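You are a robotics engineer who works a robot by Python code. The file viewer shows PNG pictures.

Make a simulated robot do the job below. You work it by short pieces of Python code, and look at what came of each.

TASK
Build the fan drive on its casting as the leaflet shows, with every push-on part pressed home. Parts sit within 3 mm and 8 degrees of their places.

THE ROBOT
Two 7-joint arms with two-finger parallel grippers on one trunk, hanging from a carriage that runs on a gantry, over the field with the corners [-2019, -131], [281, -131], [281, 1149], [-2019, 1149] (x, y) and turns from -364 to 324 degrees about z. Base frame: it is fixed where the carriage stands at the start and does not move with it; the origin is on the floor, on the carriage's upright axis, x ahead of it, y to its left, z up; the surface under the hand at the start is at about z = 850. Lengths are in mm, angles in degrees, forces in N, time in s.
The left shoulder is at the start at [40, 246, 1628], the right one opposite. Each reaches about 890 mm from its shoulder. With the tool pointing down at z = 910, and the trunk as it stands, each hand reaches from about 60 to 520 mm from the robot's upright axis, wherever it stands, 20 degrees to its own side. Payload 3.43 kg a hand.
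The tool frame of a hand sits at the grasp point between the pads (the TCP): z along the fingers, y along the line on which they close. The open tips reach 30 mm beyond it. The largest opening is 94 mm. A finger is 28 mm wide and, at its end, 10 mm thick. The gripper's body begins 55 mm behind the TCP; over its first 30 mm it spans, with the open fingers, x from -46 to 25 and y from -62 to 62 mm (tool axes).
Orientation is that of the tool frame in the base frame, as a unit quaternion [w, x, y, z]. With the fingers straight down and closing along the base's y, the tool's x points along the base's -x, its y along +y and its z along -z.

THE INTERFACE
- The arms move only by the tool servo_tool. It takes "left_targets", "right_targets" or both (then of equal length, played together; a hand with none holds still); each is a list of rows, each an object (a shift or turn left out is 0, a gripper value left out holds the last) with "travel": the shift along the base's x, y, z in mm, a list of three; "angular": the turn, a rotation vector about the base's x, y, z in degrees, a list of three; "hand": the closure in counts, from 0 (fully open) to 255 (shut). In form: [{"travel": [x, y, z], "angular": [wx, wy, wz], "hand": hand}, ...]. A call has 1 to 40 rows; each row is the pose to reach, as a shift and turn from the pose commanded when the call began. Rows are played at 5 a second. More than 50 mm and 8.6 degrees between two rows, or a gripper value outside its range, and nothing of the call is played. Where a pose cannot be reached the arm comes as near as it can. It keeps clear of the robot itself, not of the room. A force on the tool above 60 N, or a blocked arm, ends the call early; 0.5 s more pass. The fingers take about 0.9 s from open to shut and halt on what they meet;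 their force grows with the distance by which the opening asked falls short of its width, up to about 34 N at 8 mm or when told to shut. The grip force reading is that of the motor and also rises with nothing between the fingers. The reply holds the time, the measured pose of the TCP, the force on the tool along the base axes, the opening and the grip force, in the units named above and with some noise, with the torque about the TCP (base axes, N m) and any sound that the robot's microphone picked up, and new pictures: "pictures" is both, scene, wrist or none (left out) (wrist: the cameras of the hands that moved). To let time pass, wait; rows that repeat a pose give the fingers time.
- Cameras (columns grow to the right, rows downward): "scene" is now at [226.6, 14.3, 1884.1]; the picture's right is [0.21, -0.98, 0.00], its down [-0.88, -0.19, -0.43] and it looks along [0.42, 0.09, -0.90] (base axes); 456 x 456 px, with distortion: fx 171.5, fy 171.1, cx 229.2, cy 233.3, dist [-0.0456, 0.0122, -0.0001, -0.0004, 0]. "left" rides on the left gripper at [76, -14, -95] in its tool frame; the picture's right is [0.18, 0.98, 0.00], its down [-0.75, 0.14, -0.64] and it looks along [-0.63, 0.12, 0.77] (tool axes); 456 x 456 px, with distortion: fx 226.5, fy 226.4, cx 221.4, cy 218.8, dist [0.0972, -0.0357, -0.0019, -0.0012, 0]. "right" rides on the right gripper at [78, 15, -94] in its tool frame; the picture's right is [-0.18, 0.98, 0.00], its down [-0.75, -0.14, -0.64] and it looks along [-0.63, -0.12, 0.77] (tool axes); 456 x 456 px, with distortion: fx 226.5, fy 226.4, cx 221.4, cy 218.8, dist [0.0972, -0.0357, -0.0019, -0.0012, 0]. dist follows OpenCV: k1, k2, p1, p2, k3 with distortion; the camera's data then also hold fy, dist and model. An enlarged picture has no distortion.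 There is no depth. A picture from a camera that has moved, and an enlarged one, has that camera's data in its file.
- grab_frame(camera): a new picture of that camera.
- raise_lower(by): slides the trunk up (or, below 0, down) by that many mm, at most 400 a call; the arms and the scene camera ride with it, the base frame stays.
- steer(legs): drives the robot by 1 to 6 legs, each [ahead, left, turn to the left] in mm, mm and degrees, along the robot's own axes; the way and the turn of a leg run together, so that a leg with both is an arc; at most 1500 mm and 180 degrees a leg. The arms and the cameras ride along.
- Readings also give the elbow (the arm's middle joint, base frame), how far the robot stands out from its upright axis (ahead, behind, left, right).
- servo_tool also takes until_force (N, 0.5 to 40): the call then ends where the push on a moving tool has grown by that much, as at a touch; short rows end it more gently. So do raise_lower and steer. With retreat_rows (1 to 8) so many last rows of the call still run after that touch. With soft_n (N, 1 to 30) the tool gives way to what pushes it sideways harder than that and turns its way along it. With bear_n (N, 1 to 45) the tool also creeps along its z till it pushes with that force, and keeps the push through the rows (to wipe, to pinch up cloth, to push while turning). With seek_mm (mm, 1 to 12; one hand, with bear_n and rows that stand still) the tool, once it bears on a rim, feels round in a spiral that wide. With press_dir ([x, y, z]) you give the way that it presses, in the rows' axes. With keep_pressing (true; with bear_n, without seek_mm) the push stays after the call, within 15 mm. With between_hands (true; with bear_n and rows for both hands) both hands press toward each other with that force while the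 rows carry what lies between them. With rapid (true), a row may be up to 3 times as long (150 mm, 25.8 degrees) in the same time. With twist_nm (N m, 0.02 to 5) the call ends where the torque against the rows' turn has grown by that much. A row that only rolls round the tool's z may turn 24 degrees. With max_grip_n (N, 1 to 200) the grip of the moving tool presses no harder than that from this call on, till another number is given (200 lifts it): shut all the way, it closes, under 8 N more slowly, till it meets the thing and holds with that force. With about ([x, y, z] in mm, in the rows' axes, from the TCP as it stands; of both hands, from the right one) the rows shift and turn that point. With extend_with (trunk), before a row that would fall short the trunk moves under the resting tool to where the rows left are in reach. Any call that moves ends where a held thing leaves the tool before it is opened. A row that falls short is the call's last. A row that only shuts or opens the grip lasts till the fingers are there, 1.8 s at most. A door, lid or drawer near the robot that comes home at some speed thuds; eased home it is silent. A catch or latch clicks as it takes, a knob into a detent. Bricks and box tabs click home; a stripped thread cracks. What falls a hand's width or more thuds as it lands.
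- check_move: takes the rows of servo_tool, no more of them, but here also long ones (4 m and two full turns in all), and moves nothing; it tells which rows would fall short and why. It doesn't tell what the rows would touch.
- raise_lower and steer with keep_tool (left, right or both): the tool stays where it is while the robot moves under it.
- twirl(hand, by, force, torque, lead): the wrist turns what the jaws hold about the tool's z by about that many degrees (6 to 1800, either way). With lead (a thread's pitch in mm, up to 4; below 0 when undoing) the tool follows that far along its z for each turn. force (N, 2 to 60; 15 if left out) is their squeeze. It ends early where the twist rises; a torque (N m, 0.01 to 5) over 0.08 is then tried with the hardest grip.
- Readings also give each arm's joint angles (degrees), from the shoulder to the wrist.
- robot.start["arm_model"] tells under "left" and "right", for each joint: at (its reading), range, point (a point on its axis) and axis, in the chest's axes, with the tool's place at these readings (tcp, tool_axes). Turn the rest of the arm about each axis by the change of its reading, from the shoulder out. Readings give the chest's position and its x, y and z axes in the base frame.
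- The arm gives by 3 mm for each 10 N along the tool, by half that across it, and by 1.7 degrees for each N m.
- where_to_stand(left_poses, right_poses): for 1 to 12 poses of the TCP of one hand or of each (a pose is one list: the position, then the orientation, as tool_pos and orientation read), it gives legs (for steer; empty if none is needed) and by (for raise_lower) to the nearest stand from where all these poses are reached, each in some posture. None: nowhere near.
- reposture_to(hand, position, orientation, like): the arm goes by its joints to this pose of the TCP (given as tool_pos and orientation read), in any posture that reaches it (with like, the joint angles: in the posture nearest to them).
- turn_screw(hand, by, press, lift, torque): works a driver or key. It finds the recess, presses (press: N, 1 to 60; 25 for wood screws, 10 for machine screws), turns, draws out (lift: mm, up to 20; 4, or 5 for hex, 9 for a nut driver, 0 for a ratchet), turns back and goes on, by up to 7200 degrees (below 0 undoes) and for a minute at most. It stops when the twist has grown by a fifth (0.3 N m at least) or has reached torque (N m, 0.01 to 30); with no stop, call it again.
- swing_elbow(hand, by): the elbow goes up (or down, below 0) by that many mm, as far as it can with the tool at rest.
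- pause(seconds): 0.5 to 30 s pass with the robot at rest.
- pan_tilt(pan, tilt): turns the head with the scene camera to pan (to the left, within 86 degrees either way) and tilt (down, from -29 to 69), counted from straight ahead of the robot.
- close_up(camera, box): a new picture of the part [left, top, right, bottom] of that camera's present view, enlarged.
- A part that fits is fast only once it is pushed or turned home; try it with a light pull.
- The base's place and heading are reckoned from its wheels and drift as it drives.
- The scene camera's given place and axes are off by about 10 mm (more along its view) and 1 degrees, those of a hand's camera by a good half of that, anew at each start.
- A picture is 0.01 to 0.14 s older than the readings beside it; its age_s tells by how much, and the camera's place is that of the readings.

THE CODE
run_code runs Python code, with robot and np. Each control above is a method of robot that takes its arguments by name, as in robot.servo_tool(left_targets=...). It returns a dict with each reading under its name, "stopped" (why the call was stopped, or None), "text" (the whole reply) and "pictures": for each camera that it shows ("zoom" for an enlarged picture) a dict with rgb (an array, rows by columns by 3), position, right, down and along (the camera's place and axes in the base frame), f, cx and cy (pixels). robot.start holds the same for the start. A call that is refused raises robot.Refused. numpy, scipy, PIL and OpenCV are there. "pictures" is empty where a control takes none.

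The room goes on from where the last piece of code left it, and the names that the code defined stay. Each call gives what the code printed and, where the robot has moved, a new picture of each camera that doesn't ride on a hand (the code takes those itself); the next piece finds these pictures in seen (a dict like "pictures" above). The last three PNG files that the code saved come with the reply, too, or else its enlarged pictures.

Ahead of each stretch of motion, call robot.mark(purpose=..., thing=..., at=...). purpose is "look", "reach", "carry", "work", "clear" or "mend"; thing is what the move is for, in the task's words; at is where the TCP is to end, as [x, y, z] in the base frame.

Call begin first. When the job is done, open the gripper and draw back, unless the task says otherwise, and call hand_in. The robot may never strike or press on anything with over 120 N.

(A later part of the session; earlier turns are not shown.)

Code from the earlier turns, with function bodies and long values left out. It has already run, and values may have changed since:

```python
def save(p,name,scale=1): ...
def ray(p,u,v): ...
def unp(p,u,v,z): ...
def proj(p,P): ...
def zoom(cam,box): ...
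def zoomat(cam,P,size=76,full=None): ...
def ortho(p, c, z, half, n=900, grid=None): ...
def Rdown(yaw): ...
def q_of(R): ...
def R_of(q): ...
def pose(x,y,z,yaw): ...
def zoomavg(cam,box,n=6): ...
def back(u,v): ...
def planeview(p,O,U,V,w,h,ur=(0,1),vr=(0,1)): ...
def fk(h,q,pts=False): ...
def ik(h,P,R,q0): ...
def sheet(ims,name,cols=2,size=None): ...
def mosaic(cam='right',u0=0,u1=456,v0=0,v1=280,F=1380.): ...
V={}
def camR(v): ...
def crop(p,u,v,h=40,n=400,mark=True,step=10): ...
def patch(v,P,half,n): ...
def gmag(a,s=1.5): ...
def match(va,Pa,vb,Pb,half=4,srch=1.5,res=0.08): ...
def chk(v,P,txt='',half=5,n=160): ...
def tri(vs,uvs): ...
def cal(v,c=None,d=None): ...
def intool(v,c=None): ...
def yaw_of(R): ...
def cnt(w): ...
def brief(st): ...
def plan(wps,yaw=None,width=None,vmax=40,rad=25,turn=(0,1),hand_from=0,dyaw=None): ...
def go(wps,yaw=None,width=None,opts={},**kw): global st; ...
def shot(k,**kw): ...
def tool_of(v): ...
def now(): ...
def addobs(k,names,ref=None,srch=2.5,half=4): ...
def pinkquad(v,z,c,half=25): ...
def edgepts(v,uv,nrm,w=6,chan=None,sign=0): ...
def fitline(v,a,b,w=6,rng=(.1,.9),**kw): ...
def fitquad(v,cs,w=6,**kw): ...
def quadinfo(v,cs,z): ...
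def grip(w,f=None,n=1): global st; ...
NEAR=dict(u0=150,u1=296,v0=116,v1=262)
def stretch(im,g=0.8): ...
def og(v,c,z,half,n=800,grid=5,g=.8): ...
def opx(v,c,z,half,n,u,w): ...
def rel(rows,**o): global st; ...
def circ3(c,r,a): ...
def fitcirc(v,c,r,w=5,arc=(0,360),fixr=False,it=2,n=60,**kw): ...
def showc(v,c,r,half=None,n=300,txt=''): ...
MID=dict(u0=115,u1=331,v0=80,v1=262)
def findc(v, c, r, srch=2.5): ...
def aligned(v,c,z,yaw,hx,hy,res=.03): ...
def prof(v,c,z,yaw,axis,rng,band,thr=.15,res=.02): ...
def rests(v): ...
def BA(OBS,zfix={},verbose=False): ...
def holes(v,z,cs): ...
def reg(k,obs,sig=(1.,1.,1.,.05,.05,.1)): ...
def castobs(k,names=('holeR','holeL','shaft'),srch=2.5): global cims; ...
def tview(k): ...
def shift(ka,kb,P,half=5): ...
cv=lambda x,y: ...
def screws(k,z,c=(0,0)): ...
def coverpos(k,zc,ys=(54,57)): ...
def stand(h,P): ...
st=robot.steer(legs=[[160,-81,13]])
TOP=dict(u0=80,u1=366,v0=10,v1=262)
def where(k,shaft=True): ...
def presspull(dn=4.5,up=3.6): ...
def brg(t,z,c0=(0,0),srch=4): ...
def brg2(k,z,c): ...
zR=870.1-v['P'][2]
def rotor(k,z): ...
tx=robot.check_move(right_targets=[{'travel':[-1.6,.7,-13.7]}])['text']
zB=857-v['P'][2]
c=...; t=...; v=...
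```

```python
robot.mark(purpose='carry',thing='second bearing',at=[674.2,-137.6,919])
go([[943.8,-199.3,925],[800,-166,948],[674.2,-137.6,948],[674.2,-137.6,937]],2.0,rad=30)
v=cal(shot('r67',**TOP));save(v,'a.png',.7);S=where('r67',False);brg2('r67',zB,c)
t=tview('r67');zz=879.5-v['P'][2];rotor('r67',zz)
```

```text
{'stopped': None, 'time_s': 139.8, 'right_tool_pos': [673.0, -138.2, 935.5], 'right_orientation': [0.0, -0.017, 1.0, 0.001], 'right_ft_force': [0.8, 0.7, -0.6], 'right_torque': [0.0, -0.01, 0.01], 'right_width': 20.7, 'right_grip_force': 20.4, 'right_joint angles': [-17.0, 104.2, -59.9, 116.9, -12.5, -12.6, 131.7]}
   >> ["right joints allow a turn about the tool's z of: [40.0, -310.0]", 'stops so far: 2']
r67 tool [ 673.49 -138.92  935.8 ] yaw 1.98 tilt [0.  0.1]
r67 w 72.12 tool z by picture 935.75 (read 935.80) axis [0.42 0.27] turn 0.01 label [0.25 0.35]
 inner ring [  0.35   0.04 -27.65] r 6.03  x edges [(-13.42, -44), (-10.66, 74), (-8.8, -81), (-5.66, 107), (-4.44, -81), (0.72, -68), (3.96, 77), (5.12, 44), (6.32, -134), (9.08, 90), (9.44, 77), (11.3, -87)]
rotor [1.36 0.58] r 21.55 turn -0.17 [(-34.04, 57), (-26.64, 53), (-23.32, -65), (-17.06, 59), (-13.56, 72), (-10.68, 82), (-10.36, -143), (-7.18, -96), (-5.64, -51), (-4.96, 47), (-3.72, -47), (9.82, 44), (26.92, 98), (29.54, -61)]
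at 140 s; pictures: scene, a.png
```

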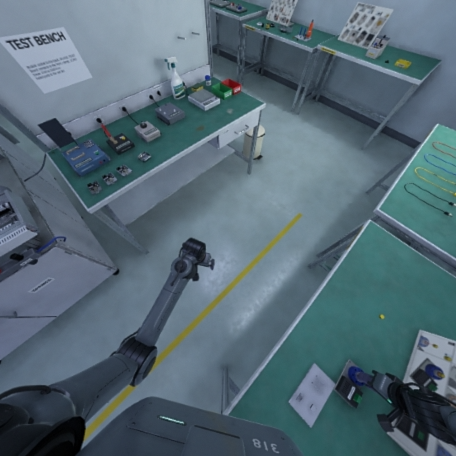

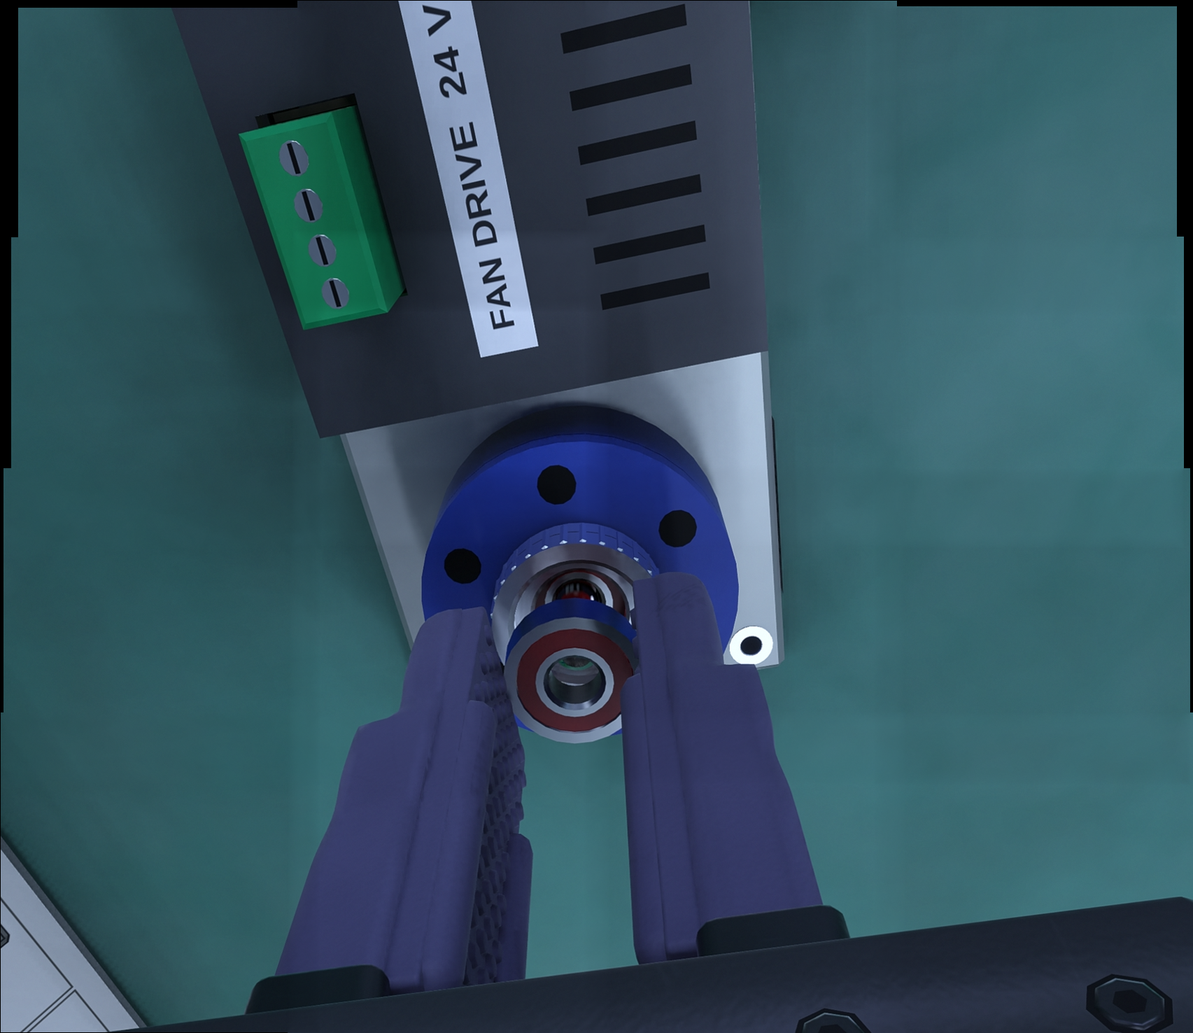

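```python
rel([(.1+.3*min(h,16)/16,.25+.3*min(h,16)/16,-h) for h in [2.5,5.5,9,12,14.5,16.5,18,19.5,20.5]],until_force=5)
v=cal(shot('r68',**TOP));save(v,'a.png',.7);S=where('r68');brg2('r68',zB,c);rotor('r68',S[2]+3.2)
```

```text
{'stopped': "stopped in row 9 (right hand): the force on the tool changed by as much as was asked; the commanded pose now lies on the row's line, as far along as the tool got", 'time_s': 142.1, 'right_tool_pos': [673.3, -136.8, 919.2], 'right_orientation': [0.0, -0.017, 1.0, 0.001], 'right_ft_force': [0.8, 0.6, -0.3], 'right_torque': [-0.02, 0.02, -0.02], 'right_width': 20.7, 'right_grip_force': 20.3, 'right_joint angles': [-17.1, 101.0, -59.1, 114.4, -13.6, -13.2, 130.5]}
   >> ["right joints allow a turn about the tool's z of: [40.0, -310.0]", 'stops so far: 2', "stopped in row 9 (right hand): the force on the tool changed by as much as was asked; the commanded pose now lies on the row's line, as far along as the tool got"]
r68 tool [ 673.72 -137.43  919.01] yaw 2.00 tilt [0.08 0.07]
r68 w 72.27 tool z by picture 918.65 (read 919.01) axis [0.12 0.05] turn 0.07 label [-0.    0.05]
   shaft top [  0.19   0.   -20.65] r 2.71 e 0.004
 inner ring [  0.34   0.1  -27.65] r 6.03  x edges [(-15.6, 81), (-8.86, -91), (-0.44, 146), (1.56, -89), (9.14, 168), (11.34, 80), (13.82, -239)]
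rotor [0.56 0.18] r 21.53 turn -0.31 [(-24.1, -84), (-14.36, 86), (-11.16, 78), (-10.74, -125), (-10.48, 93), (-3.08, -90), (21.54, -233), (25.24, 71)]
at 142 s; pictures: scene, a.png
```

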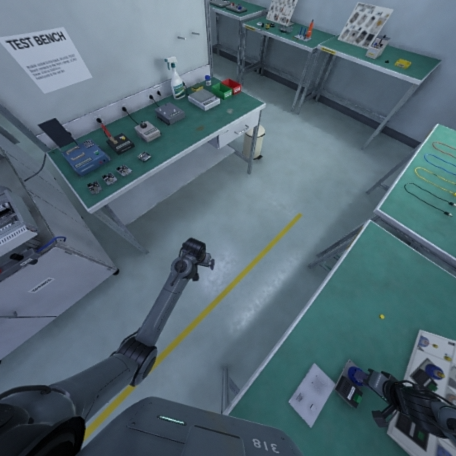

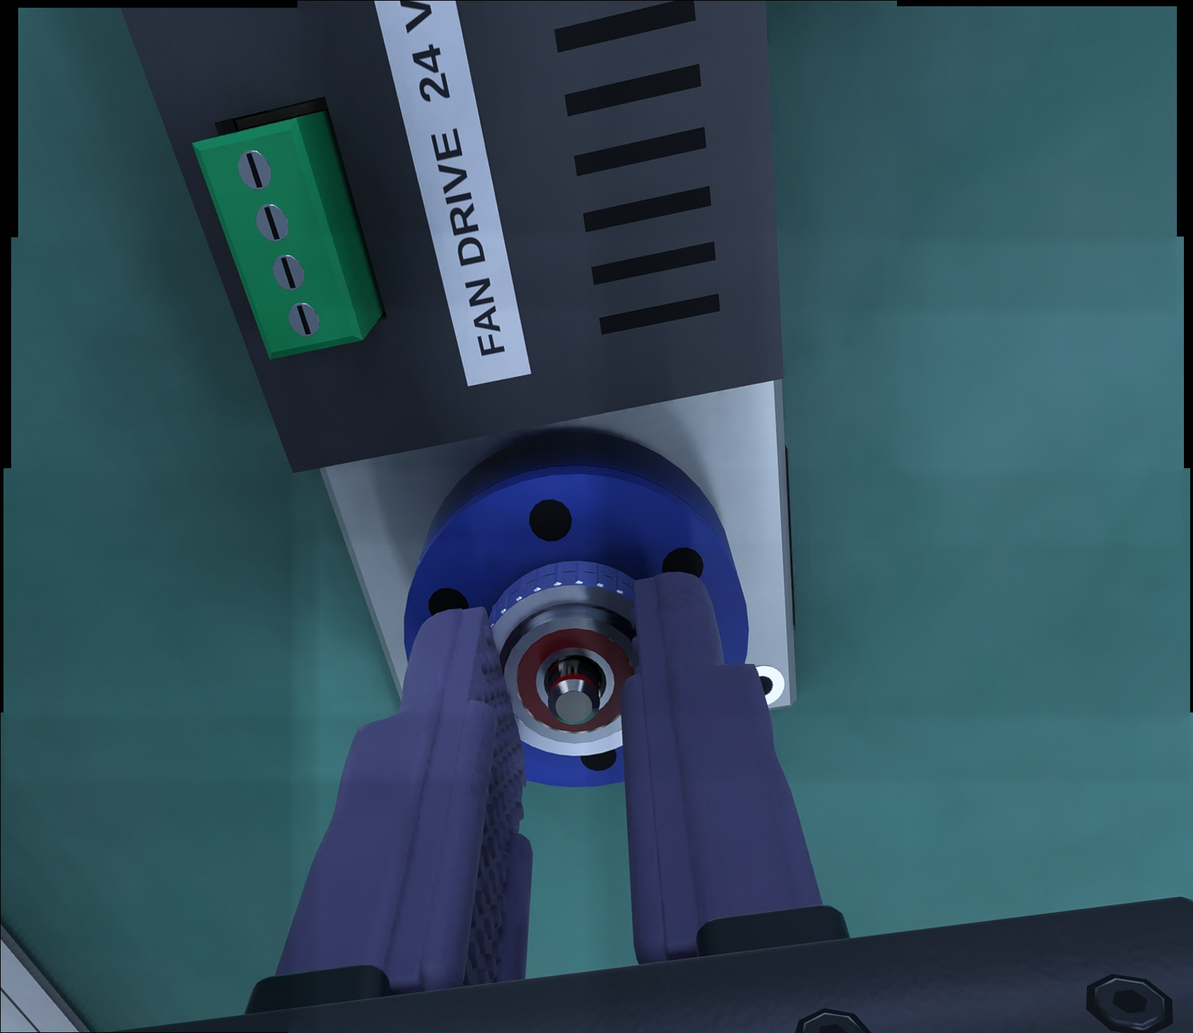

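```python
rel([(0,0,.4,None,28)])
v=cal(shot('r69',**TOP));save(v,'a.png',.7);S=where('r69');rotor('r69',S[2]+3.2)
t=tview('r69');og(t,[0,0],S[2]+12,18,800,2).save('b.png');print(prof(t,[0,0],S[2]+12,0,'x',(-18,18),(-1,1),.2))
v64=cal(V['r64']);P=unp(v64,1910,946,862);sheet([og(v64,P,zz,20,600,2) for zz in [850,862]],'c.png')
```

```text
{'stopped': None, 'time_s': 142.8, 'right_tool_pos': [671.2, -136.8, 919.0], 'right_orientation': [0.0, -0.017, 1.0, 0.001], 'right_ft_force': [0.1, -0.4, -0.4], 'right_torque': [0.01, -0.01, 0.01], 'right_width': 27.3, 'right_grip_force': 0.0, 'right_joint angles': [-17.1, 100.9, -59.1, 114.6, -13.6, -13.4, 130.6]}
   >> ["right joints allow a turn about the tool's z of: [40.0, -310.0]", 'stops so far: 2']
r69 tool [ 671.98 -136.79  918.83] yaw 2.01 tilt [0.03 0.09]
r69 w 72.21 tool z by picture 918.60 (read 918.83) axis [ 0.96 -0.84] turn 0.07 label [ 0.85 -0.85]
   shaft top [  1.03  -0.88 -20.6 ] r 2.70 e 0.023
rotor [ 1.31 -0.68] r 21.50 turn -0.44 [(-23.3, -71), (-13.56, 67), (-9.58, 60), (-6.6, -94), (19.3, 74), (22.32, -197)]
[(-17.3, 73), (-14.2, 70), (-13.88, -124), (-13.64, 89), (-10.86, -135), (-8.7, 50), (-6.8, -100), (2.3, 54), (11.3, 57), (11.62, 64), (13.6, 72), (16.42, -236)]
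at 143 s; pictures: scene, a.png, b.png, c.png
```

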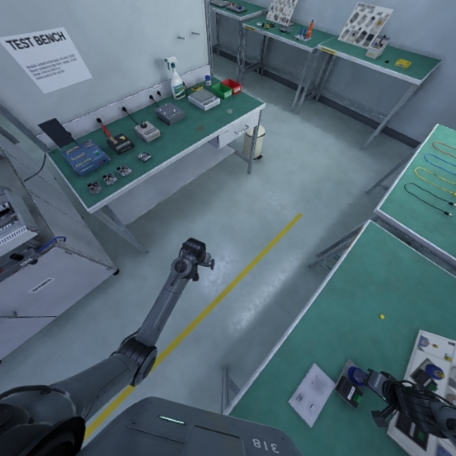

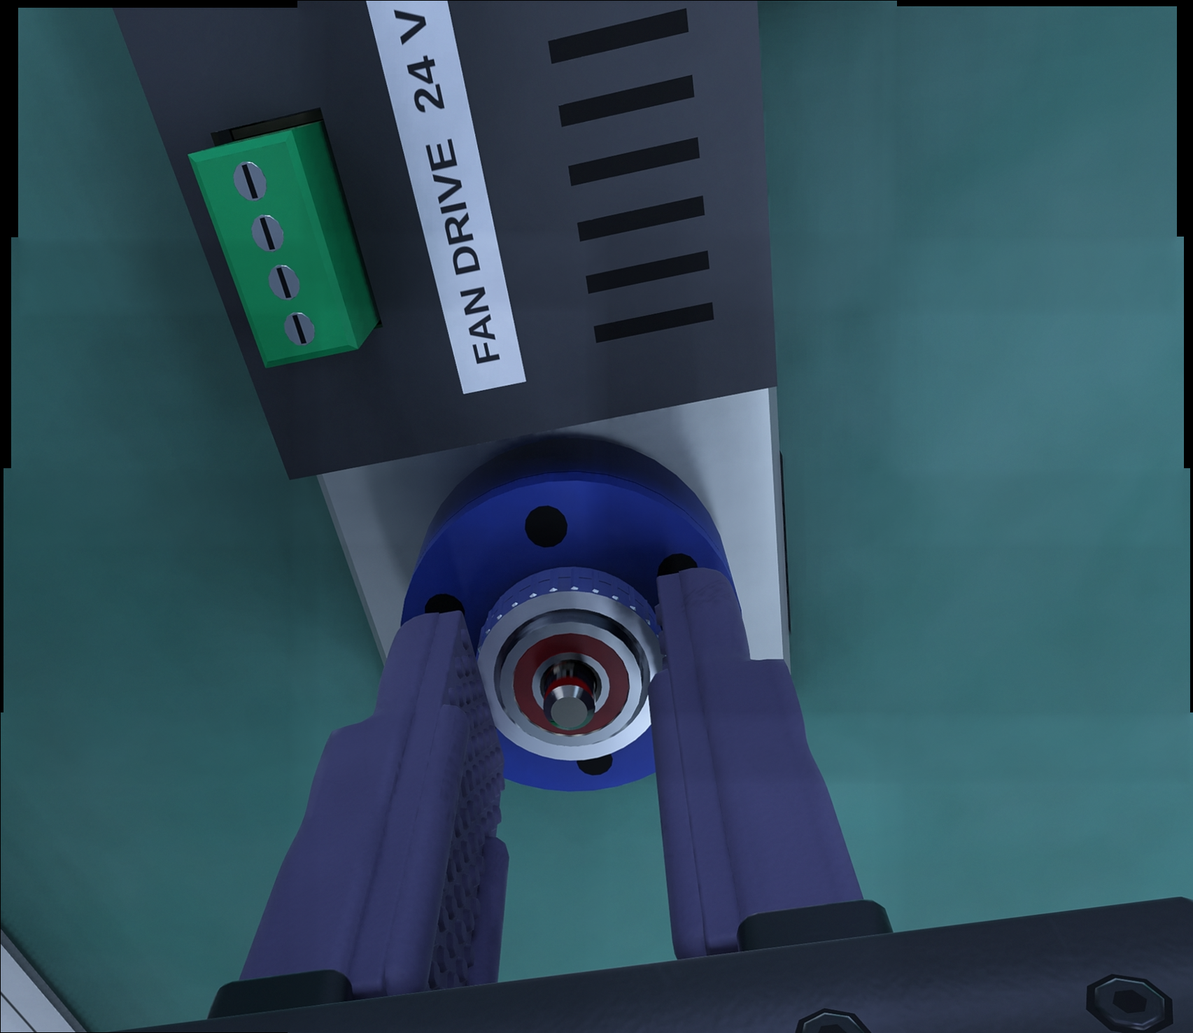

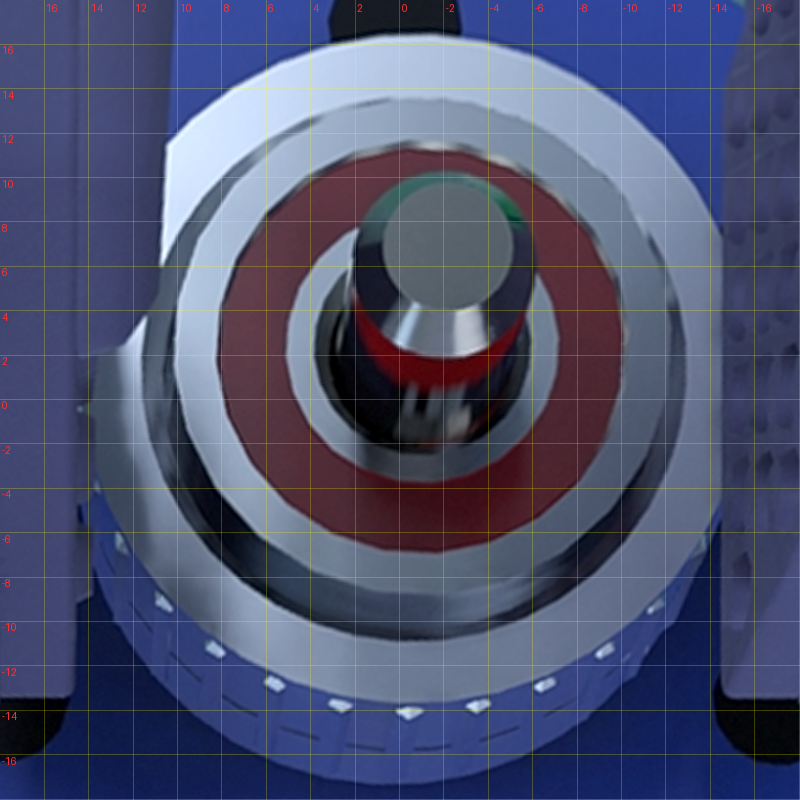

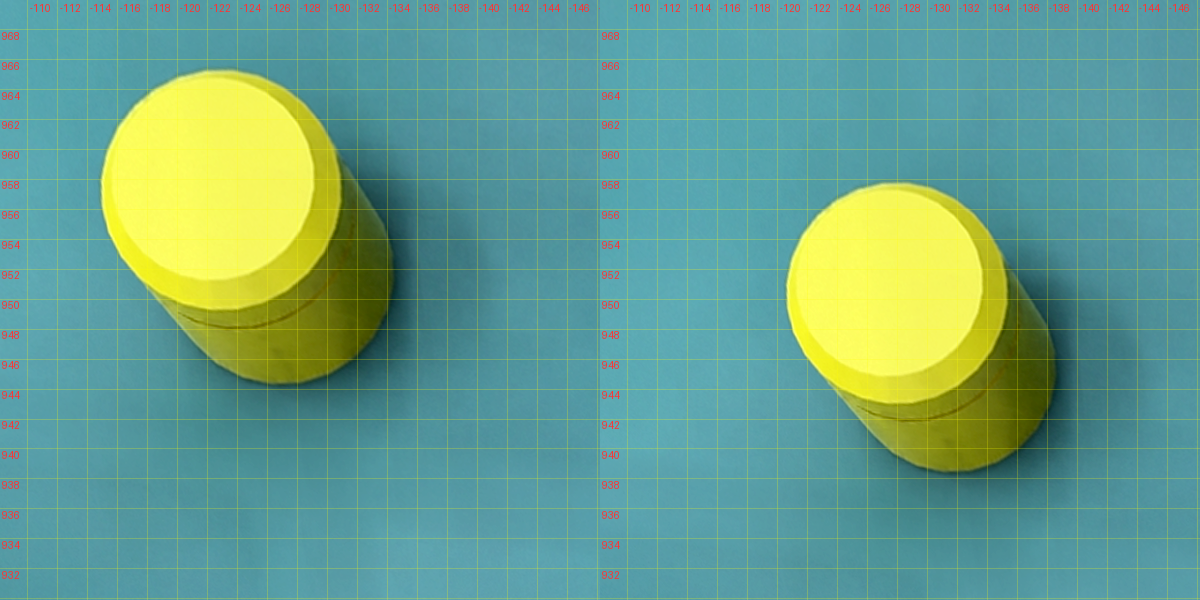

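```python
robot.mark(purpose='work',thing='second bearing',at=[673.3,-137.5,921])
rel([(.7,-.7,5.5),(.7,-.7,5.5,None,12.5)])
rel([(0,0,-h) for h in [2.5,5,7.5,10]],until_force=25)
v=cal(shot('r70',**TOP));save(v,'b.png',.5);S=where('r70',False)
if 'heard' not in st['text']:
    robot.mark(purpose='reach',thing='cap',at=[951.8,-127,884])
    rel([(0,0,5),(0,0,9,None,32)])
    go([[673.3,-137.5,946],[951.8,-127,930],[951.8,-127,901]],2,32,rad=20)
    v=cal(shot('r71',**MID));t=tview('r71');sheet([og(t,[0,0],zz-v['P'][2],15,600,2) for zz in [850,861.5]],'a.png')
```

```text
{'stopped': None, 'time_s': 143.7, 'right_tool_pos': [673.3, -137.6, 924.7], 'right_orientation': [0.0, -0.017, 1.0, 0.001], 'right_ft_force': [-0.6, -0.3, 0.0], 'right_torque': [0.0, -0.01, -0.01], 'right_width': 13.9, 'right_grip_force': 0.1, 'right_joint angles': [-17.0, 102.0, -59.4, 115.2, -13.3, -13.0, 130.9]}
   >> ["right joints allow a turn about the tool's z of: [40.0, -310.0]", 'stops so far: 2']
{'stopped': None, 'time_s': 144.8, 'right_tool_pos': [673.7, -138.0, 920.0], 'right_orientation': [-0.001, -0.017, 1.0, 0.001], 'right_ft_force': [-2.1, 1.7, 19.8], 'right_torque': [0.07, 0.1, 0.01], 'right_width': 14.0, 'right_grip_force': 0.5, 'right_joint angles': [-17.0, 101.2, -59.3, 114.5, -13.4, -12.9, 130.5]}
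   >> ["right joints allow a turn about the tool's z of: [40.0, -310.0]", 'stops so far: 2']
r70 tool [ 674.26 -137.91  920.67] yaw 2.04 tilt [0.01 0.2 ]
r70 w 72.30 tool z by picture 920.25 (read 920.67) axis [-0.32  0.38] turn 0.07 label [-0.4  0.4]
{'stopped': None, 'time_s': 145.7, 'right_tool_pos': [674.0, -137.4, 924.1], 'right_orientation': [-0.002, -0.018, 1.0, 0.003], 'right_ft_force': [-1.5, 0.5, 0.2], 'right_torque': [0.02, -0.01, -0.02], 'right_width': 32.0, 'right_grip_force': 0.0, 'right_joint angles': [-16.9, 102.0, -59.5, 115.0, -13.2, -12.7, 130.8]}
   >> ["right joints allow a turn about the tool's z of: [40.0, -310.0]", 'stops so far: 2']
{'stopped': None, 'time_s': 148.1, 'right_tool_pos': [950.8, -127.5, 898.4], 'right_orientation': [0.001, -0.02, 1.0, 0.001], 'right_ft_force': [-1.0, -0.3, -0.8], 'right_torque': [-0.02, 0.01, 0.0], 'right_width': 32.0, 'right_grip_force': 0.0, 'right_joint angles': [25.2, 62.9, -37.4, 46.5, -66.3, -11.2, 90.0]}
   >> ["right joints allow a turn about the tool's z of: [330.0, -290.0]", 'stops so far: 2']
r71 tool [ 950.9  -127.72  899.35] yaw 2.23 tilt [0.15 0.15]
at 148 s; pictures: scene, b.png, a.png
```

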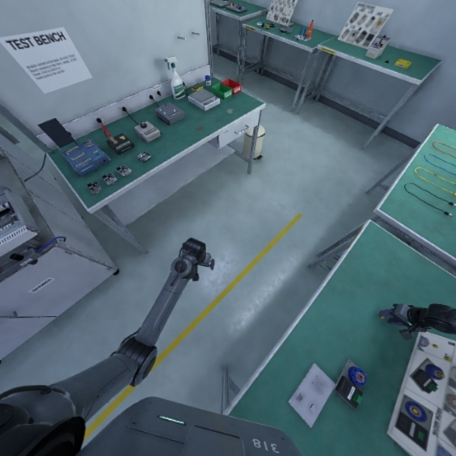

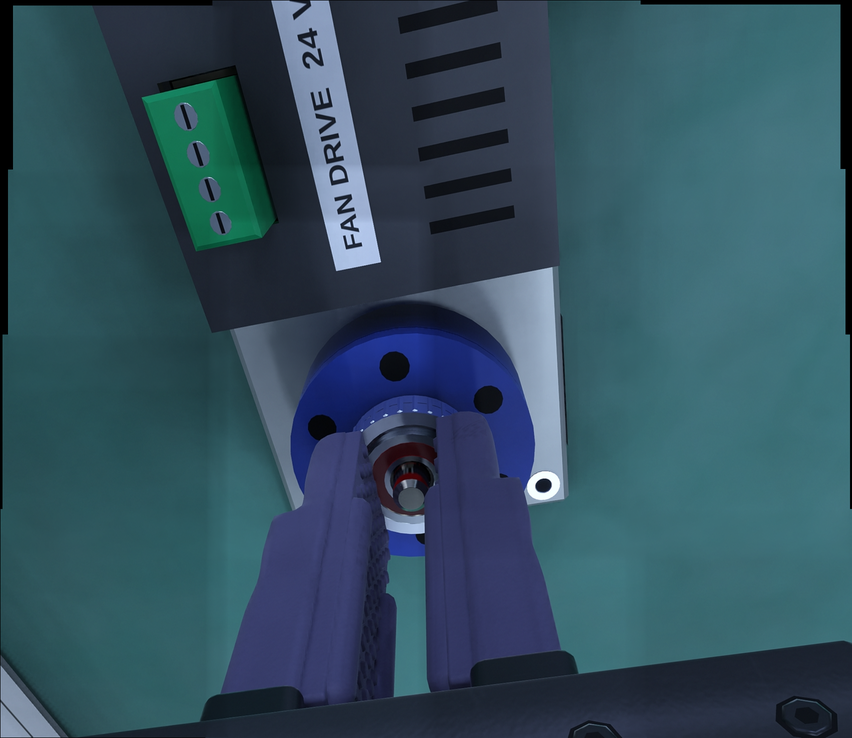

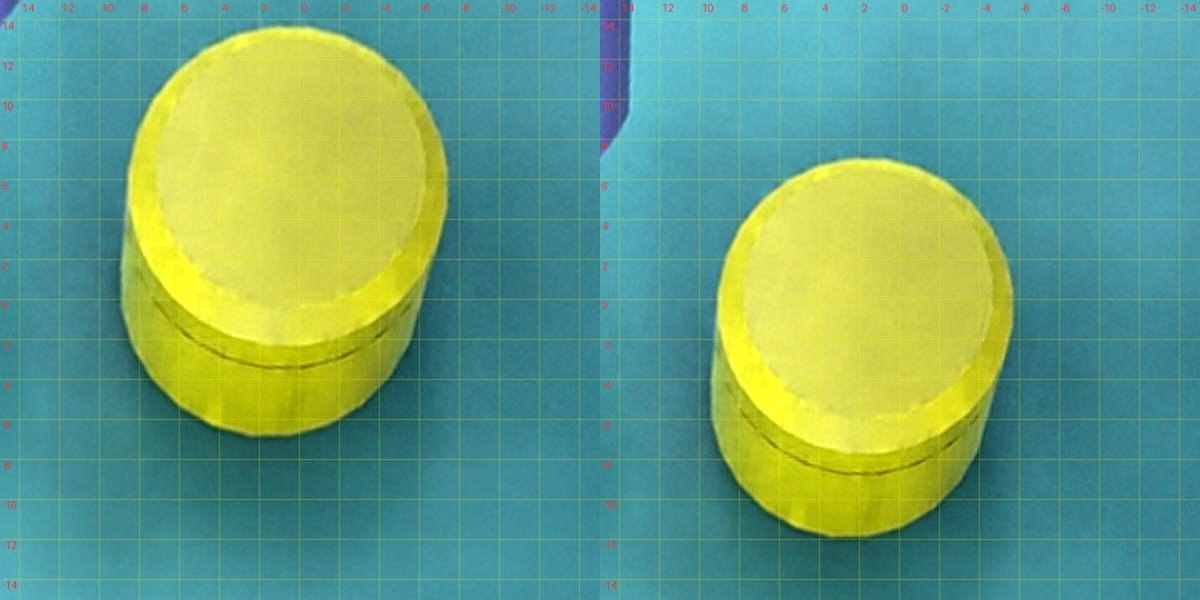

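```python
rel([(.4,1.4,-7,None,25),(.4,1.4,-15.3,None,25),(.4,1.4,-15.3,None,0)],max_grip_n=32)
v=cal(shot('r72',**NEAR));zC=850-v['P'][2]
def capm(k):
    t=tview(k);print('cap base',prof(t,[0,0],zC,0,'x',(-10,-1),(-1,1),.2),'top',prof(t,[0,0],zC+11,0,'x',(-9,9),(-1,1),.2))
capm('r72')
if 12<st['right_width']<16:
    robot.mark(purpose='carry',thing='cap',at=[674.2,-137.6,924])
    go([[951.5,-126.3,925],[800,-132,948],[674.2,-137.6,948],[674.2,-137.6,936.5]],2.0,rad=30)
    v=cal(shot('r73',**TOP));save(v,'a.png',.7);S=where('r73',False);capm('r73');t=tview('r73');sheet([og(t,[0,0],zz,15,600,2) for zz in [zC,zC+11]],'b.png')
```

```text
{'stopped': None, 'time_s': 149.4, 'right_tool_pos': [949.3, -126.4, 884.9], 'right_orientation': [0.004, -0.018, 1.0, -0.002], 'right_ft_force': [-0.5, 0.4, 0.1], 'right_torque': [-0.03, 0.01, 0.05], 'right_width': 13.8, 'right_grip_force': 34.3, 'right_joint angles': [25.4, 61.2, -38.1, 44.4, -64.3, -11.6, 88.8]}
   >> ["right joints allow a turn about the tool's z of: [330.0, -300.0]", 'stops so far: 2']
r72 tool [ 949.87 -126.96  885.21] yaw 2.11 tilt [ 0.61 -0.25]
cap base [(-6.76, 64), (-6.52, -14), (-3.04, -33), (-2.84, 35), (-1.68, 19)] top [(-8.68, -29), (-8.5, 31), (-7.46, 20), (-5.58, -31), (6.84, 48), (7.28, -62)]
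{'stopped': None, 'time_s': 151.9, 'right_tool_pos': [674.9, -137.5, 935.3], 'right_orientation': [-0.004, -0.013, 1.0, 0.003], 'right_ft_force': [-0.3, 0.2, 0.5], 'right_torque': [0.02, 0.01, -0.02], 'right_width': 13.8, 'right_grip_force': 33.6, 'right_joint angles': [-17.8, 104.4, -58.9, 116.6, -12.7, -11.8, 132.4]}
   >> ["right joints allow a turn about the tool's z of: [40.0, -320.0]", 'stops so far: 2']
r73 tool [ 675.22 -138.34  935.19] yaw 1.52 tilt [-0.36  0.32]
r73 w 72.09 tool z by picture 935.22 (read 935.19) axis [-1.12  0.59] turn 0.60 label [-1.25  0.25]
cap base [(-6.64, 119), (-2.9, -61), (-2.7, 66)] top [(-8.56, -60), (-8.36, 62), (-5.46, -69), (6.96, 58), (7.38, 34)]
at 152 s; pictures: scene, a.png, b.png
```

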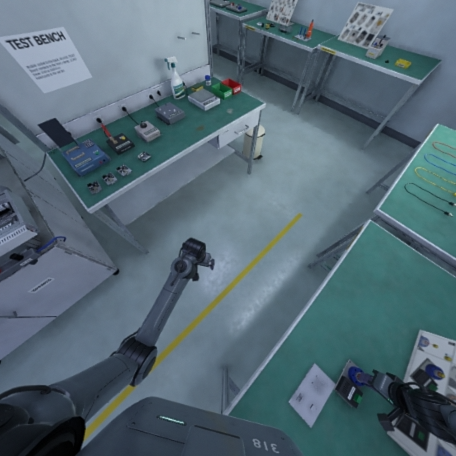

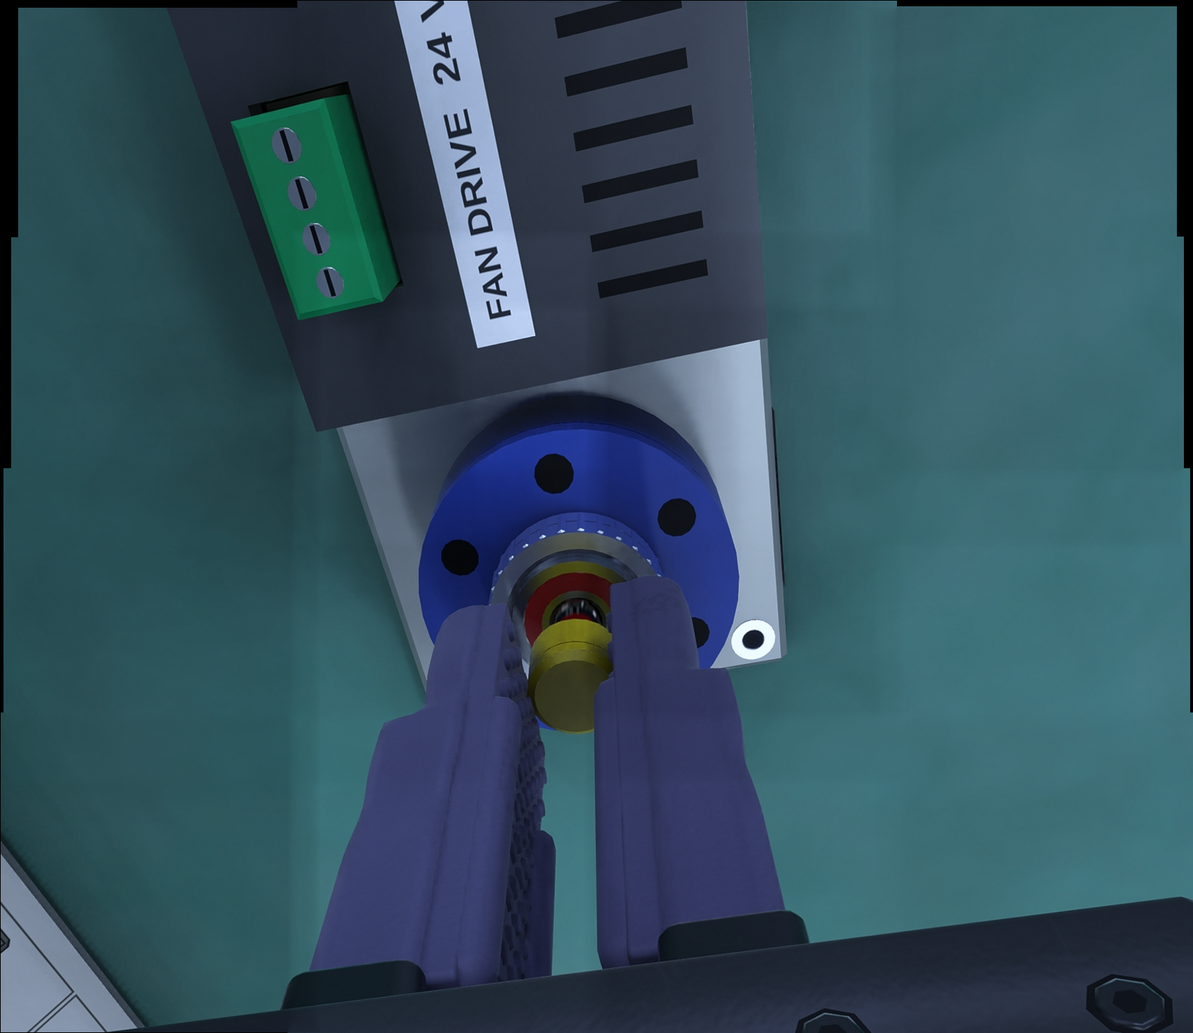

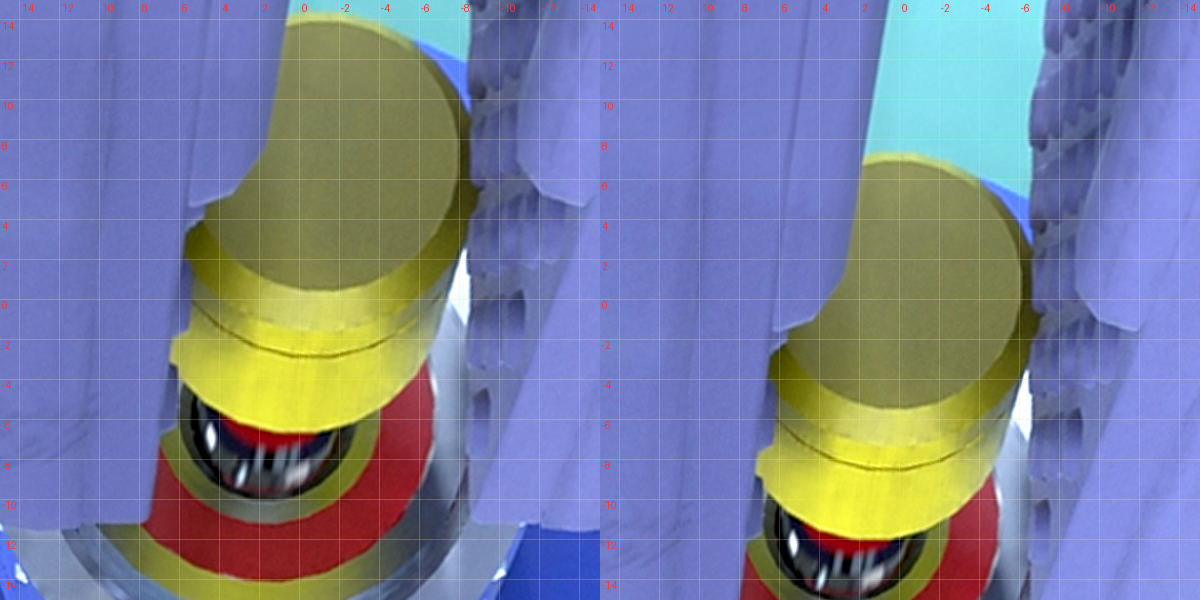

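```python
rel([(-1.8,.5,-.3,[-.4,-.6,.4])])
v=cal(shot('r74',**TOP));save(v,'a.png',.5);S=where('r74',False)
d=S[:2]-[.72,.15]
if np.linalg.norm(d)<1.2:
    rel([(d[0],d[1],-h) for h in [1,3,5.5,8,9.5,11,12.5,14,15]],until_force=8)
    v=cal(shot('r75',**TOP));save(v,'a.png',.7);S=where('r75',False);capm('r75')
```

```text
{'stopped': None, 'time_s': 152.5, 'right_tool_pos': [673.2, -138.4, 935.0], 'right_orientation': [0.004, -0.018, 1.0, -0.004], 'right_ft_force': [-0.9, -0.1, -1.5], 'right_torque': [0.03, -0.03, -0.03], 'right_width': 13.8, 'right_grip_force': 34.4, 'right_joint angles': [-17.9, 104.2, -58.9, 117.3, -12.7, -13.7, 132.0]}
   >> ["right joints allow a turn about the tool's z of: [40.0, -320.0]", 'stops so far: 2']
r74 tool [ 673.5  -137.76  934.71] yaw 2.06 tilt [ 0.46 -0.48]
r74 w 71.87 tool z by picture 935.24 (read 934.71) axis [-0.55  0.16] turn -0.05 label [-0.85  0.32]
at 152 s; pictures: scene, a.png
```

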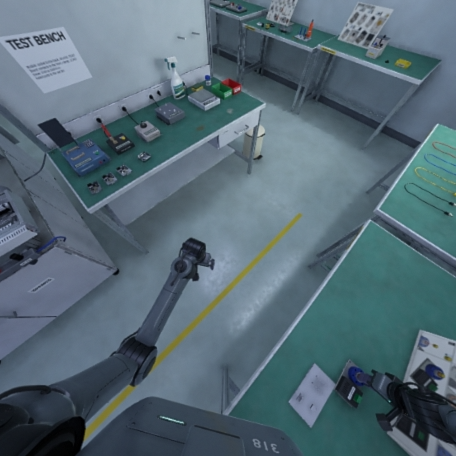

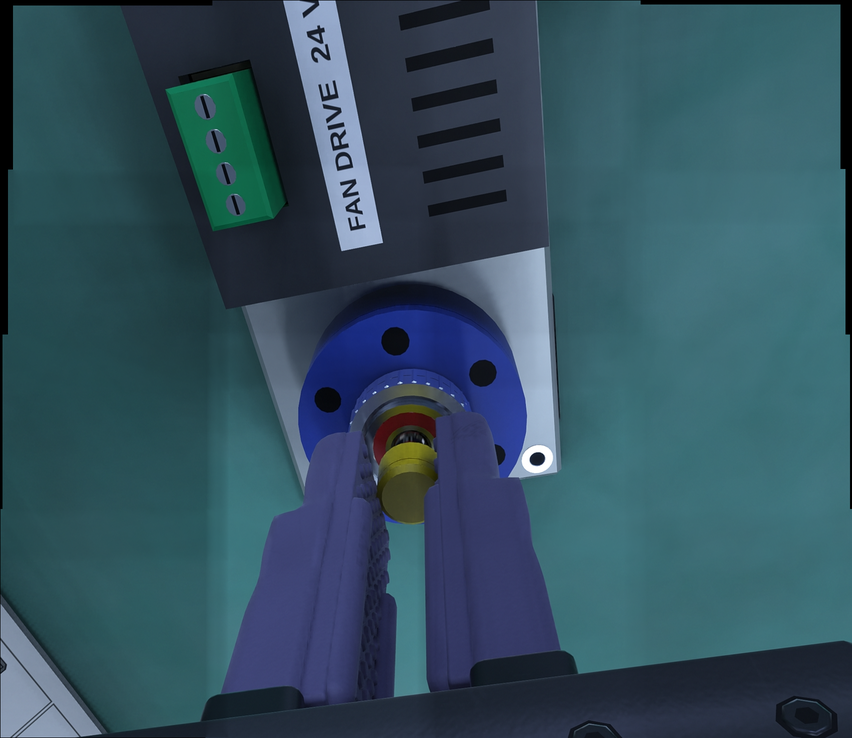

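```python
rel([(-.95,-.1,-h) for h in [.3,2.5,5,7.5,9.5,11,12.5,14,15]],until_force=8)
v=cal(shot('r75',**TOP));save(v,'a.png',.7);S=where('r75',False);capm('r75')
```

```text
{'stopped': "stopped in row 8 (right hand): the force on the tool changed by as much as was asked; the commanded pose now lies on the row's line, as far along as the tool got", 'time_s': 154.5, 'right_tool_pos': [673.7, -136.2, 927.3], 'right_orientation': [0.004, -0.018, 1.0, -0.004], 'right_ft_force': [0.2, 0.8, 0.0], 'right_torque': [0.01, -0.02, 0.01], 'right_width': 13.8, 'right_grip_force': 34.1, 'right_joint angles': [-18.0, 102.7, -58.7, 116.2, -13.1, -14.1, 131.4]}
   >> ["right joints allow a turn about the tool's z of: [40.0, -310.0]", 'heard: snap', 'stops so far: 2', "stopped in row 8 (right hand): the force on the tool changed by as much as was asked; the commanded pose now lies on the row's line, as far along as the tool got"]
r75 tool [ 673.56 -136.45  927.  ] yaw 2.05 tilt [ 0.49 -0.43]
r75 w 72.18 tool z by picture 926.83 (read 927.00) axis [0.53 0.35] turn 0.16 label [0.4  0.17]
cap base [(-8.74, -88), (-6.62, 117), (-2.9, -56), (-2.7, 58)] top [(-8.56, -52), (-8.36, 54), (-7.3, 26), (-5.46, -69), (6.96, 55), (7.4, -92)]
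at 154 s; pictures: scene, a.png
```

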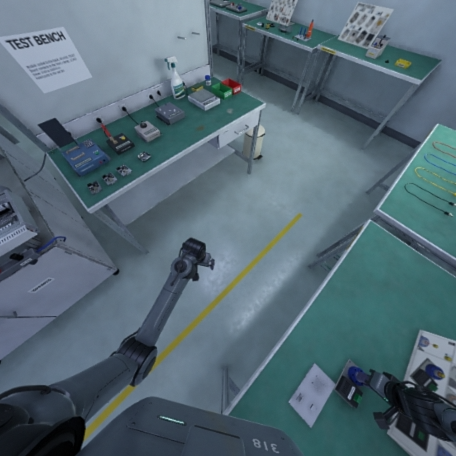

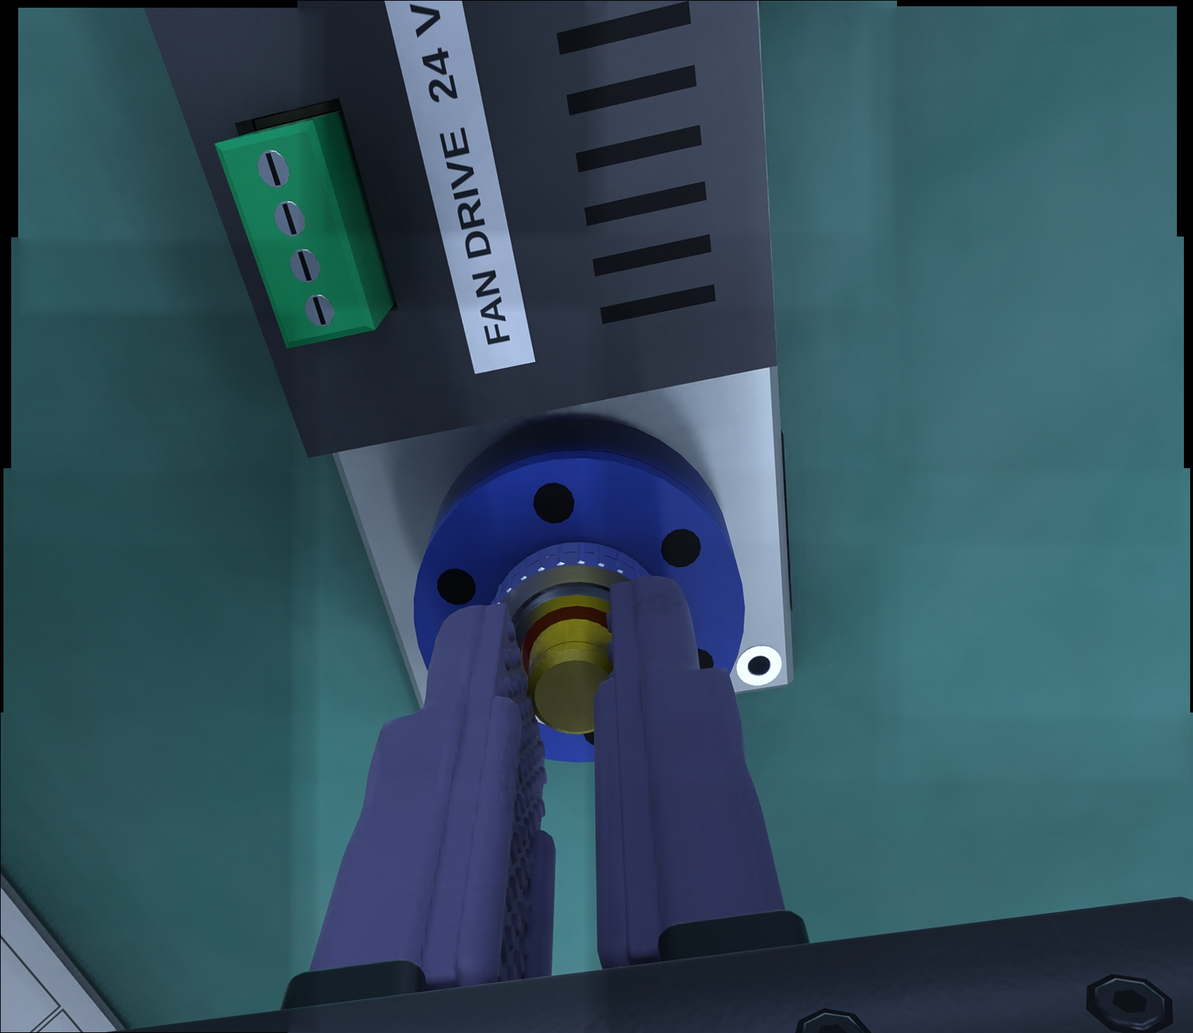

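```python
robot.mark(purpose='work',thing='cap',at=[673.6,-137,926.7])
presspull(4.5,3.6)
v=cal(shot('r76',**TOP));save(v,'a.png',.6);S=where('r76',False);capm('r76')
```

```text
{'stopped': None, 'time_s': 156.1, 'right_tool_pos': [672.2, -135.3, 929.4], 'right_orientation': [0.004, -0.018, 1.0, -0.004], 'right_ft_force': [0.6, -0.7, -4.8], 'right_torque': [0.02, -0.09, 0.06], 'right_width': 13.8, 'right_grip_force': 33.8, 'right_joint angles': [-17.9, 103.1, -58.9, 116.7, -12.8, -14.3, 131.6]}
   >> ['right_mean force: [0.58, -0.35, -4.44]', "right joints allow a turn about the tool's z of: [40.0, -310.0]", 'stops so far: 2']
r76 tool [ 672.74 -136.05  929.72] yaw 2.06 tilt [ 0.54 -0.44]
r76 w 73.12 tool z by picture 927.53 (read 929.72) axis [0.89 0.25] turn 0.84 label [ 1.25 -0.6 ]
cap base [(-8.76, -75), (-6.6, 111), (-6.34, -23), (-2.96, -55), (-2.74, 59)] top [(-8.6, -52), (-8.4, 55), (-5.52, -62), (6.96, 45), (7.42, -74)]
at 156 s; pictures: scene, a.png
```

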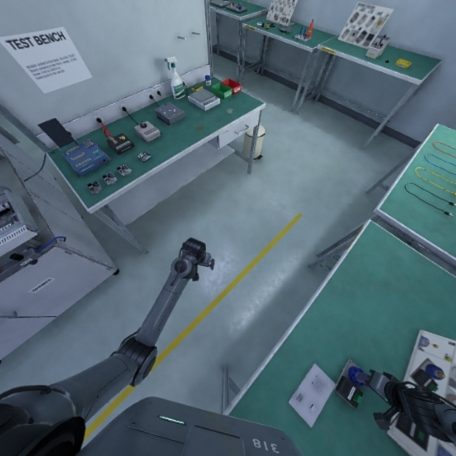

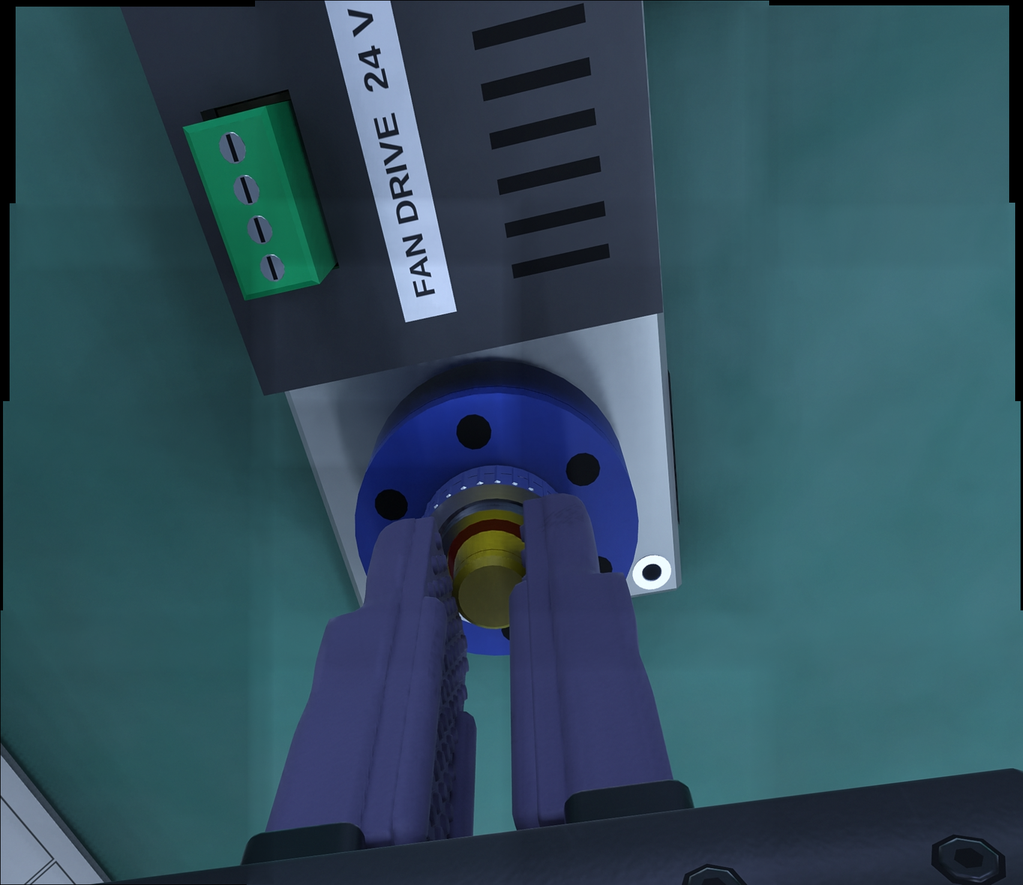

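```python
rel([(0,0,-2.2),(0,0,-3.9),(0,0,-3.9,None,40)])
v=cal(shot('r77',**TOP));S=where('r77',False);rotor('r77',S[2]+3.2)
robot.mark(purpose='clear',thing='fan drive',at=[660,-120,1040])
go([[673,-136.5,985],[660,-120,1040]],None,94,rad=25)
v=cal(shot('r78'));save(V['r77'],'b.png',.7)
og(v,[645,-140],876.3,80,900,0,.7).save('a.png')
t=tview('r77');print('plug screws (cover plane z %.2f)'%S[2]);P=np.array([fitcirc(t,findc(t,np.array([S[0]-62.7+x,S[1]-22.8,S[2]+15]),1.8,1.5),1.8,w=2)[0] for x in (-7.5,-2.5,2.5,7.5)]);print(P-S,np.linalg.norm(P[3]-P[0]))
ms=mosaic('scene',220,456,250,456,F=700.);save(ms,'c.png',.9)
```

```text
{'stopped': None, 'time_s': 157.2, 'right_tool_pos': [672.3, -137.8, 926.0], 'right_orientation': [0.003, -0.018, 1.0, -0.003], 'right_ft_force': [-0.4, 0.2, -0.8], 'right_torque': [0.0, 0.01, -0.04], 'right_width': 39.8, 'right_grip_force': 0.1, 'right_joint angles': [-17.9, 102.5, -58.7, 116.1, -13.1, -14.1, 131.4]}
   >> ["right joints allow a turn about the tool's z of: [40.0, -310.0]", 'stops so far: 2']
r77 tool [ 672.9  -136.67  925.88] yaw 2.06 tilt [ 0.43 -0.34]
r77 w 71.94 tool z by picture 926.21 (read 925.88) axis [0.59 0.39] turn 0.63 label [ 0.4  -0.08]
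rotor [1.06 0.55] r 21.54 turn 0.32 [(-23.58, -67), (-17.32, 62), (-13.86, 77), (-10.7, 83), (-10.36, -142), (-10.1, 47), (-7.18, -79), (-4.92, 51), (-2.92, -80), (-0.6, 86), (22.06, -73), (25.58, 51)]
{'stopped': None, 'time_s': 158.7, 'right_tool_pos': [657.6, -120.6, 1040.7], 'right_orientation': [0.001, -0.017, 1.0, -0.002], 'right_ft_force': [0.4, 0.1, 0.1], 'right_torque': [-0.02, -0.01, 0.0], 'right_width': 94.1, 'right_grip_force': 0.0, 'right_joint angles': [-12.3, 124.4, -64.6, 134.0, -9.0, -10.1, 137.4]}
   >> ["right joints allow a turn about the tool's z of: [30.0, -320.0]", 'stops so far: 2']
r78 tool [ 658.7  -120.76 1041.95] yaw 1.99 tilt [ 0.19 -0.19]
plug screws (cover plane z -49.91)
[[-69.56 -23.68  15.  ]
 [-64.53 -23.6   15.  ]
 [-59.53 -23.53  15.  ]
 [-54.52 -23.47  15.  ]] 15.04297083847234
at 159 s; pictures: scene, b.png, a.png, c.png
```

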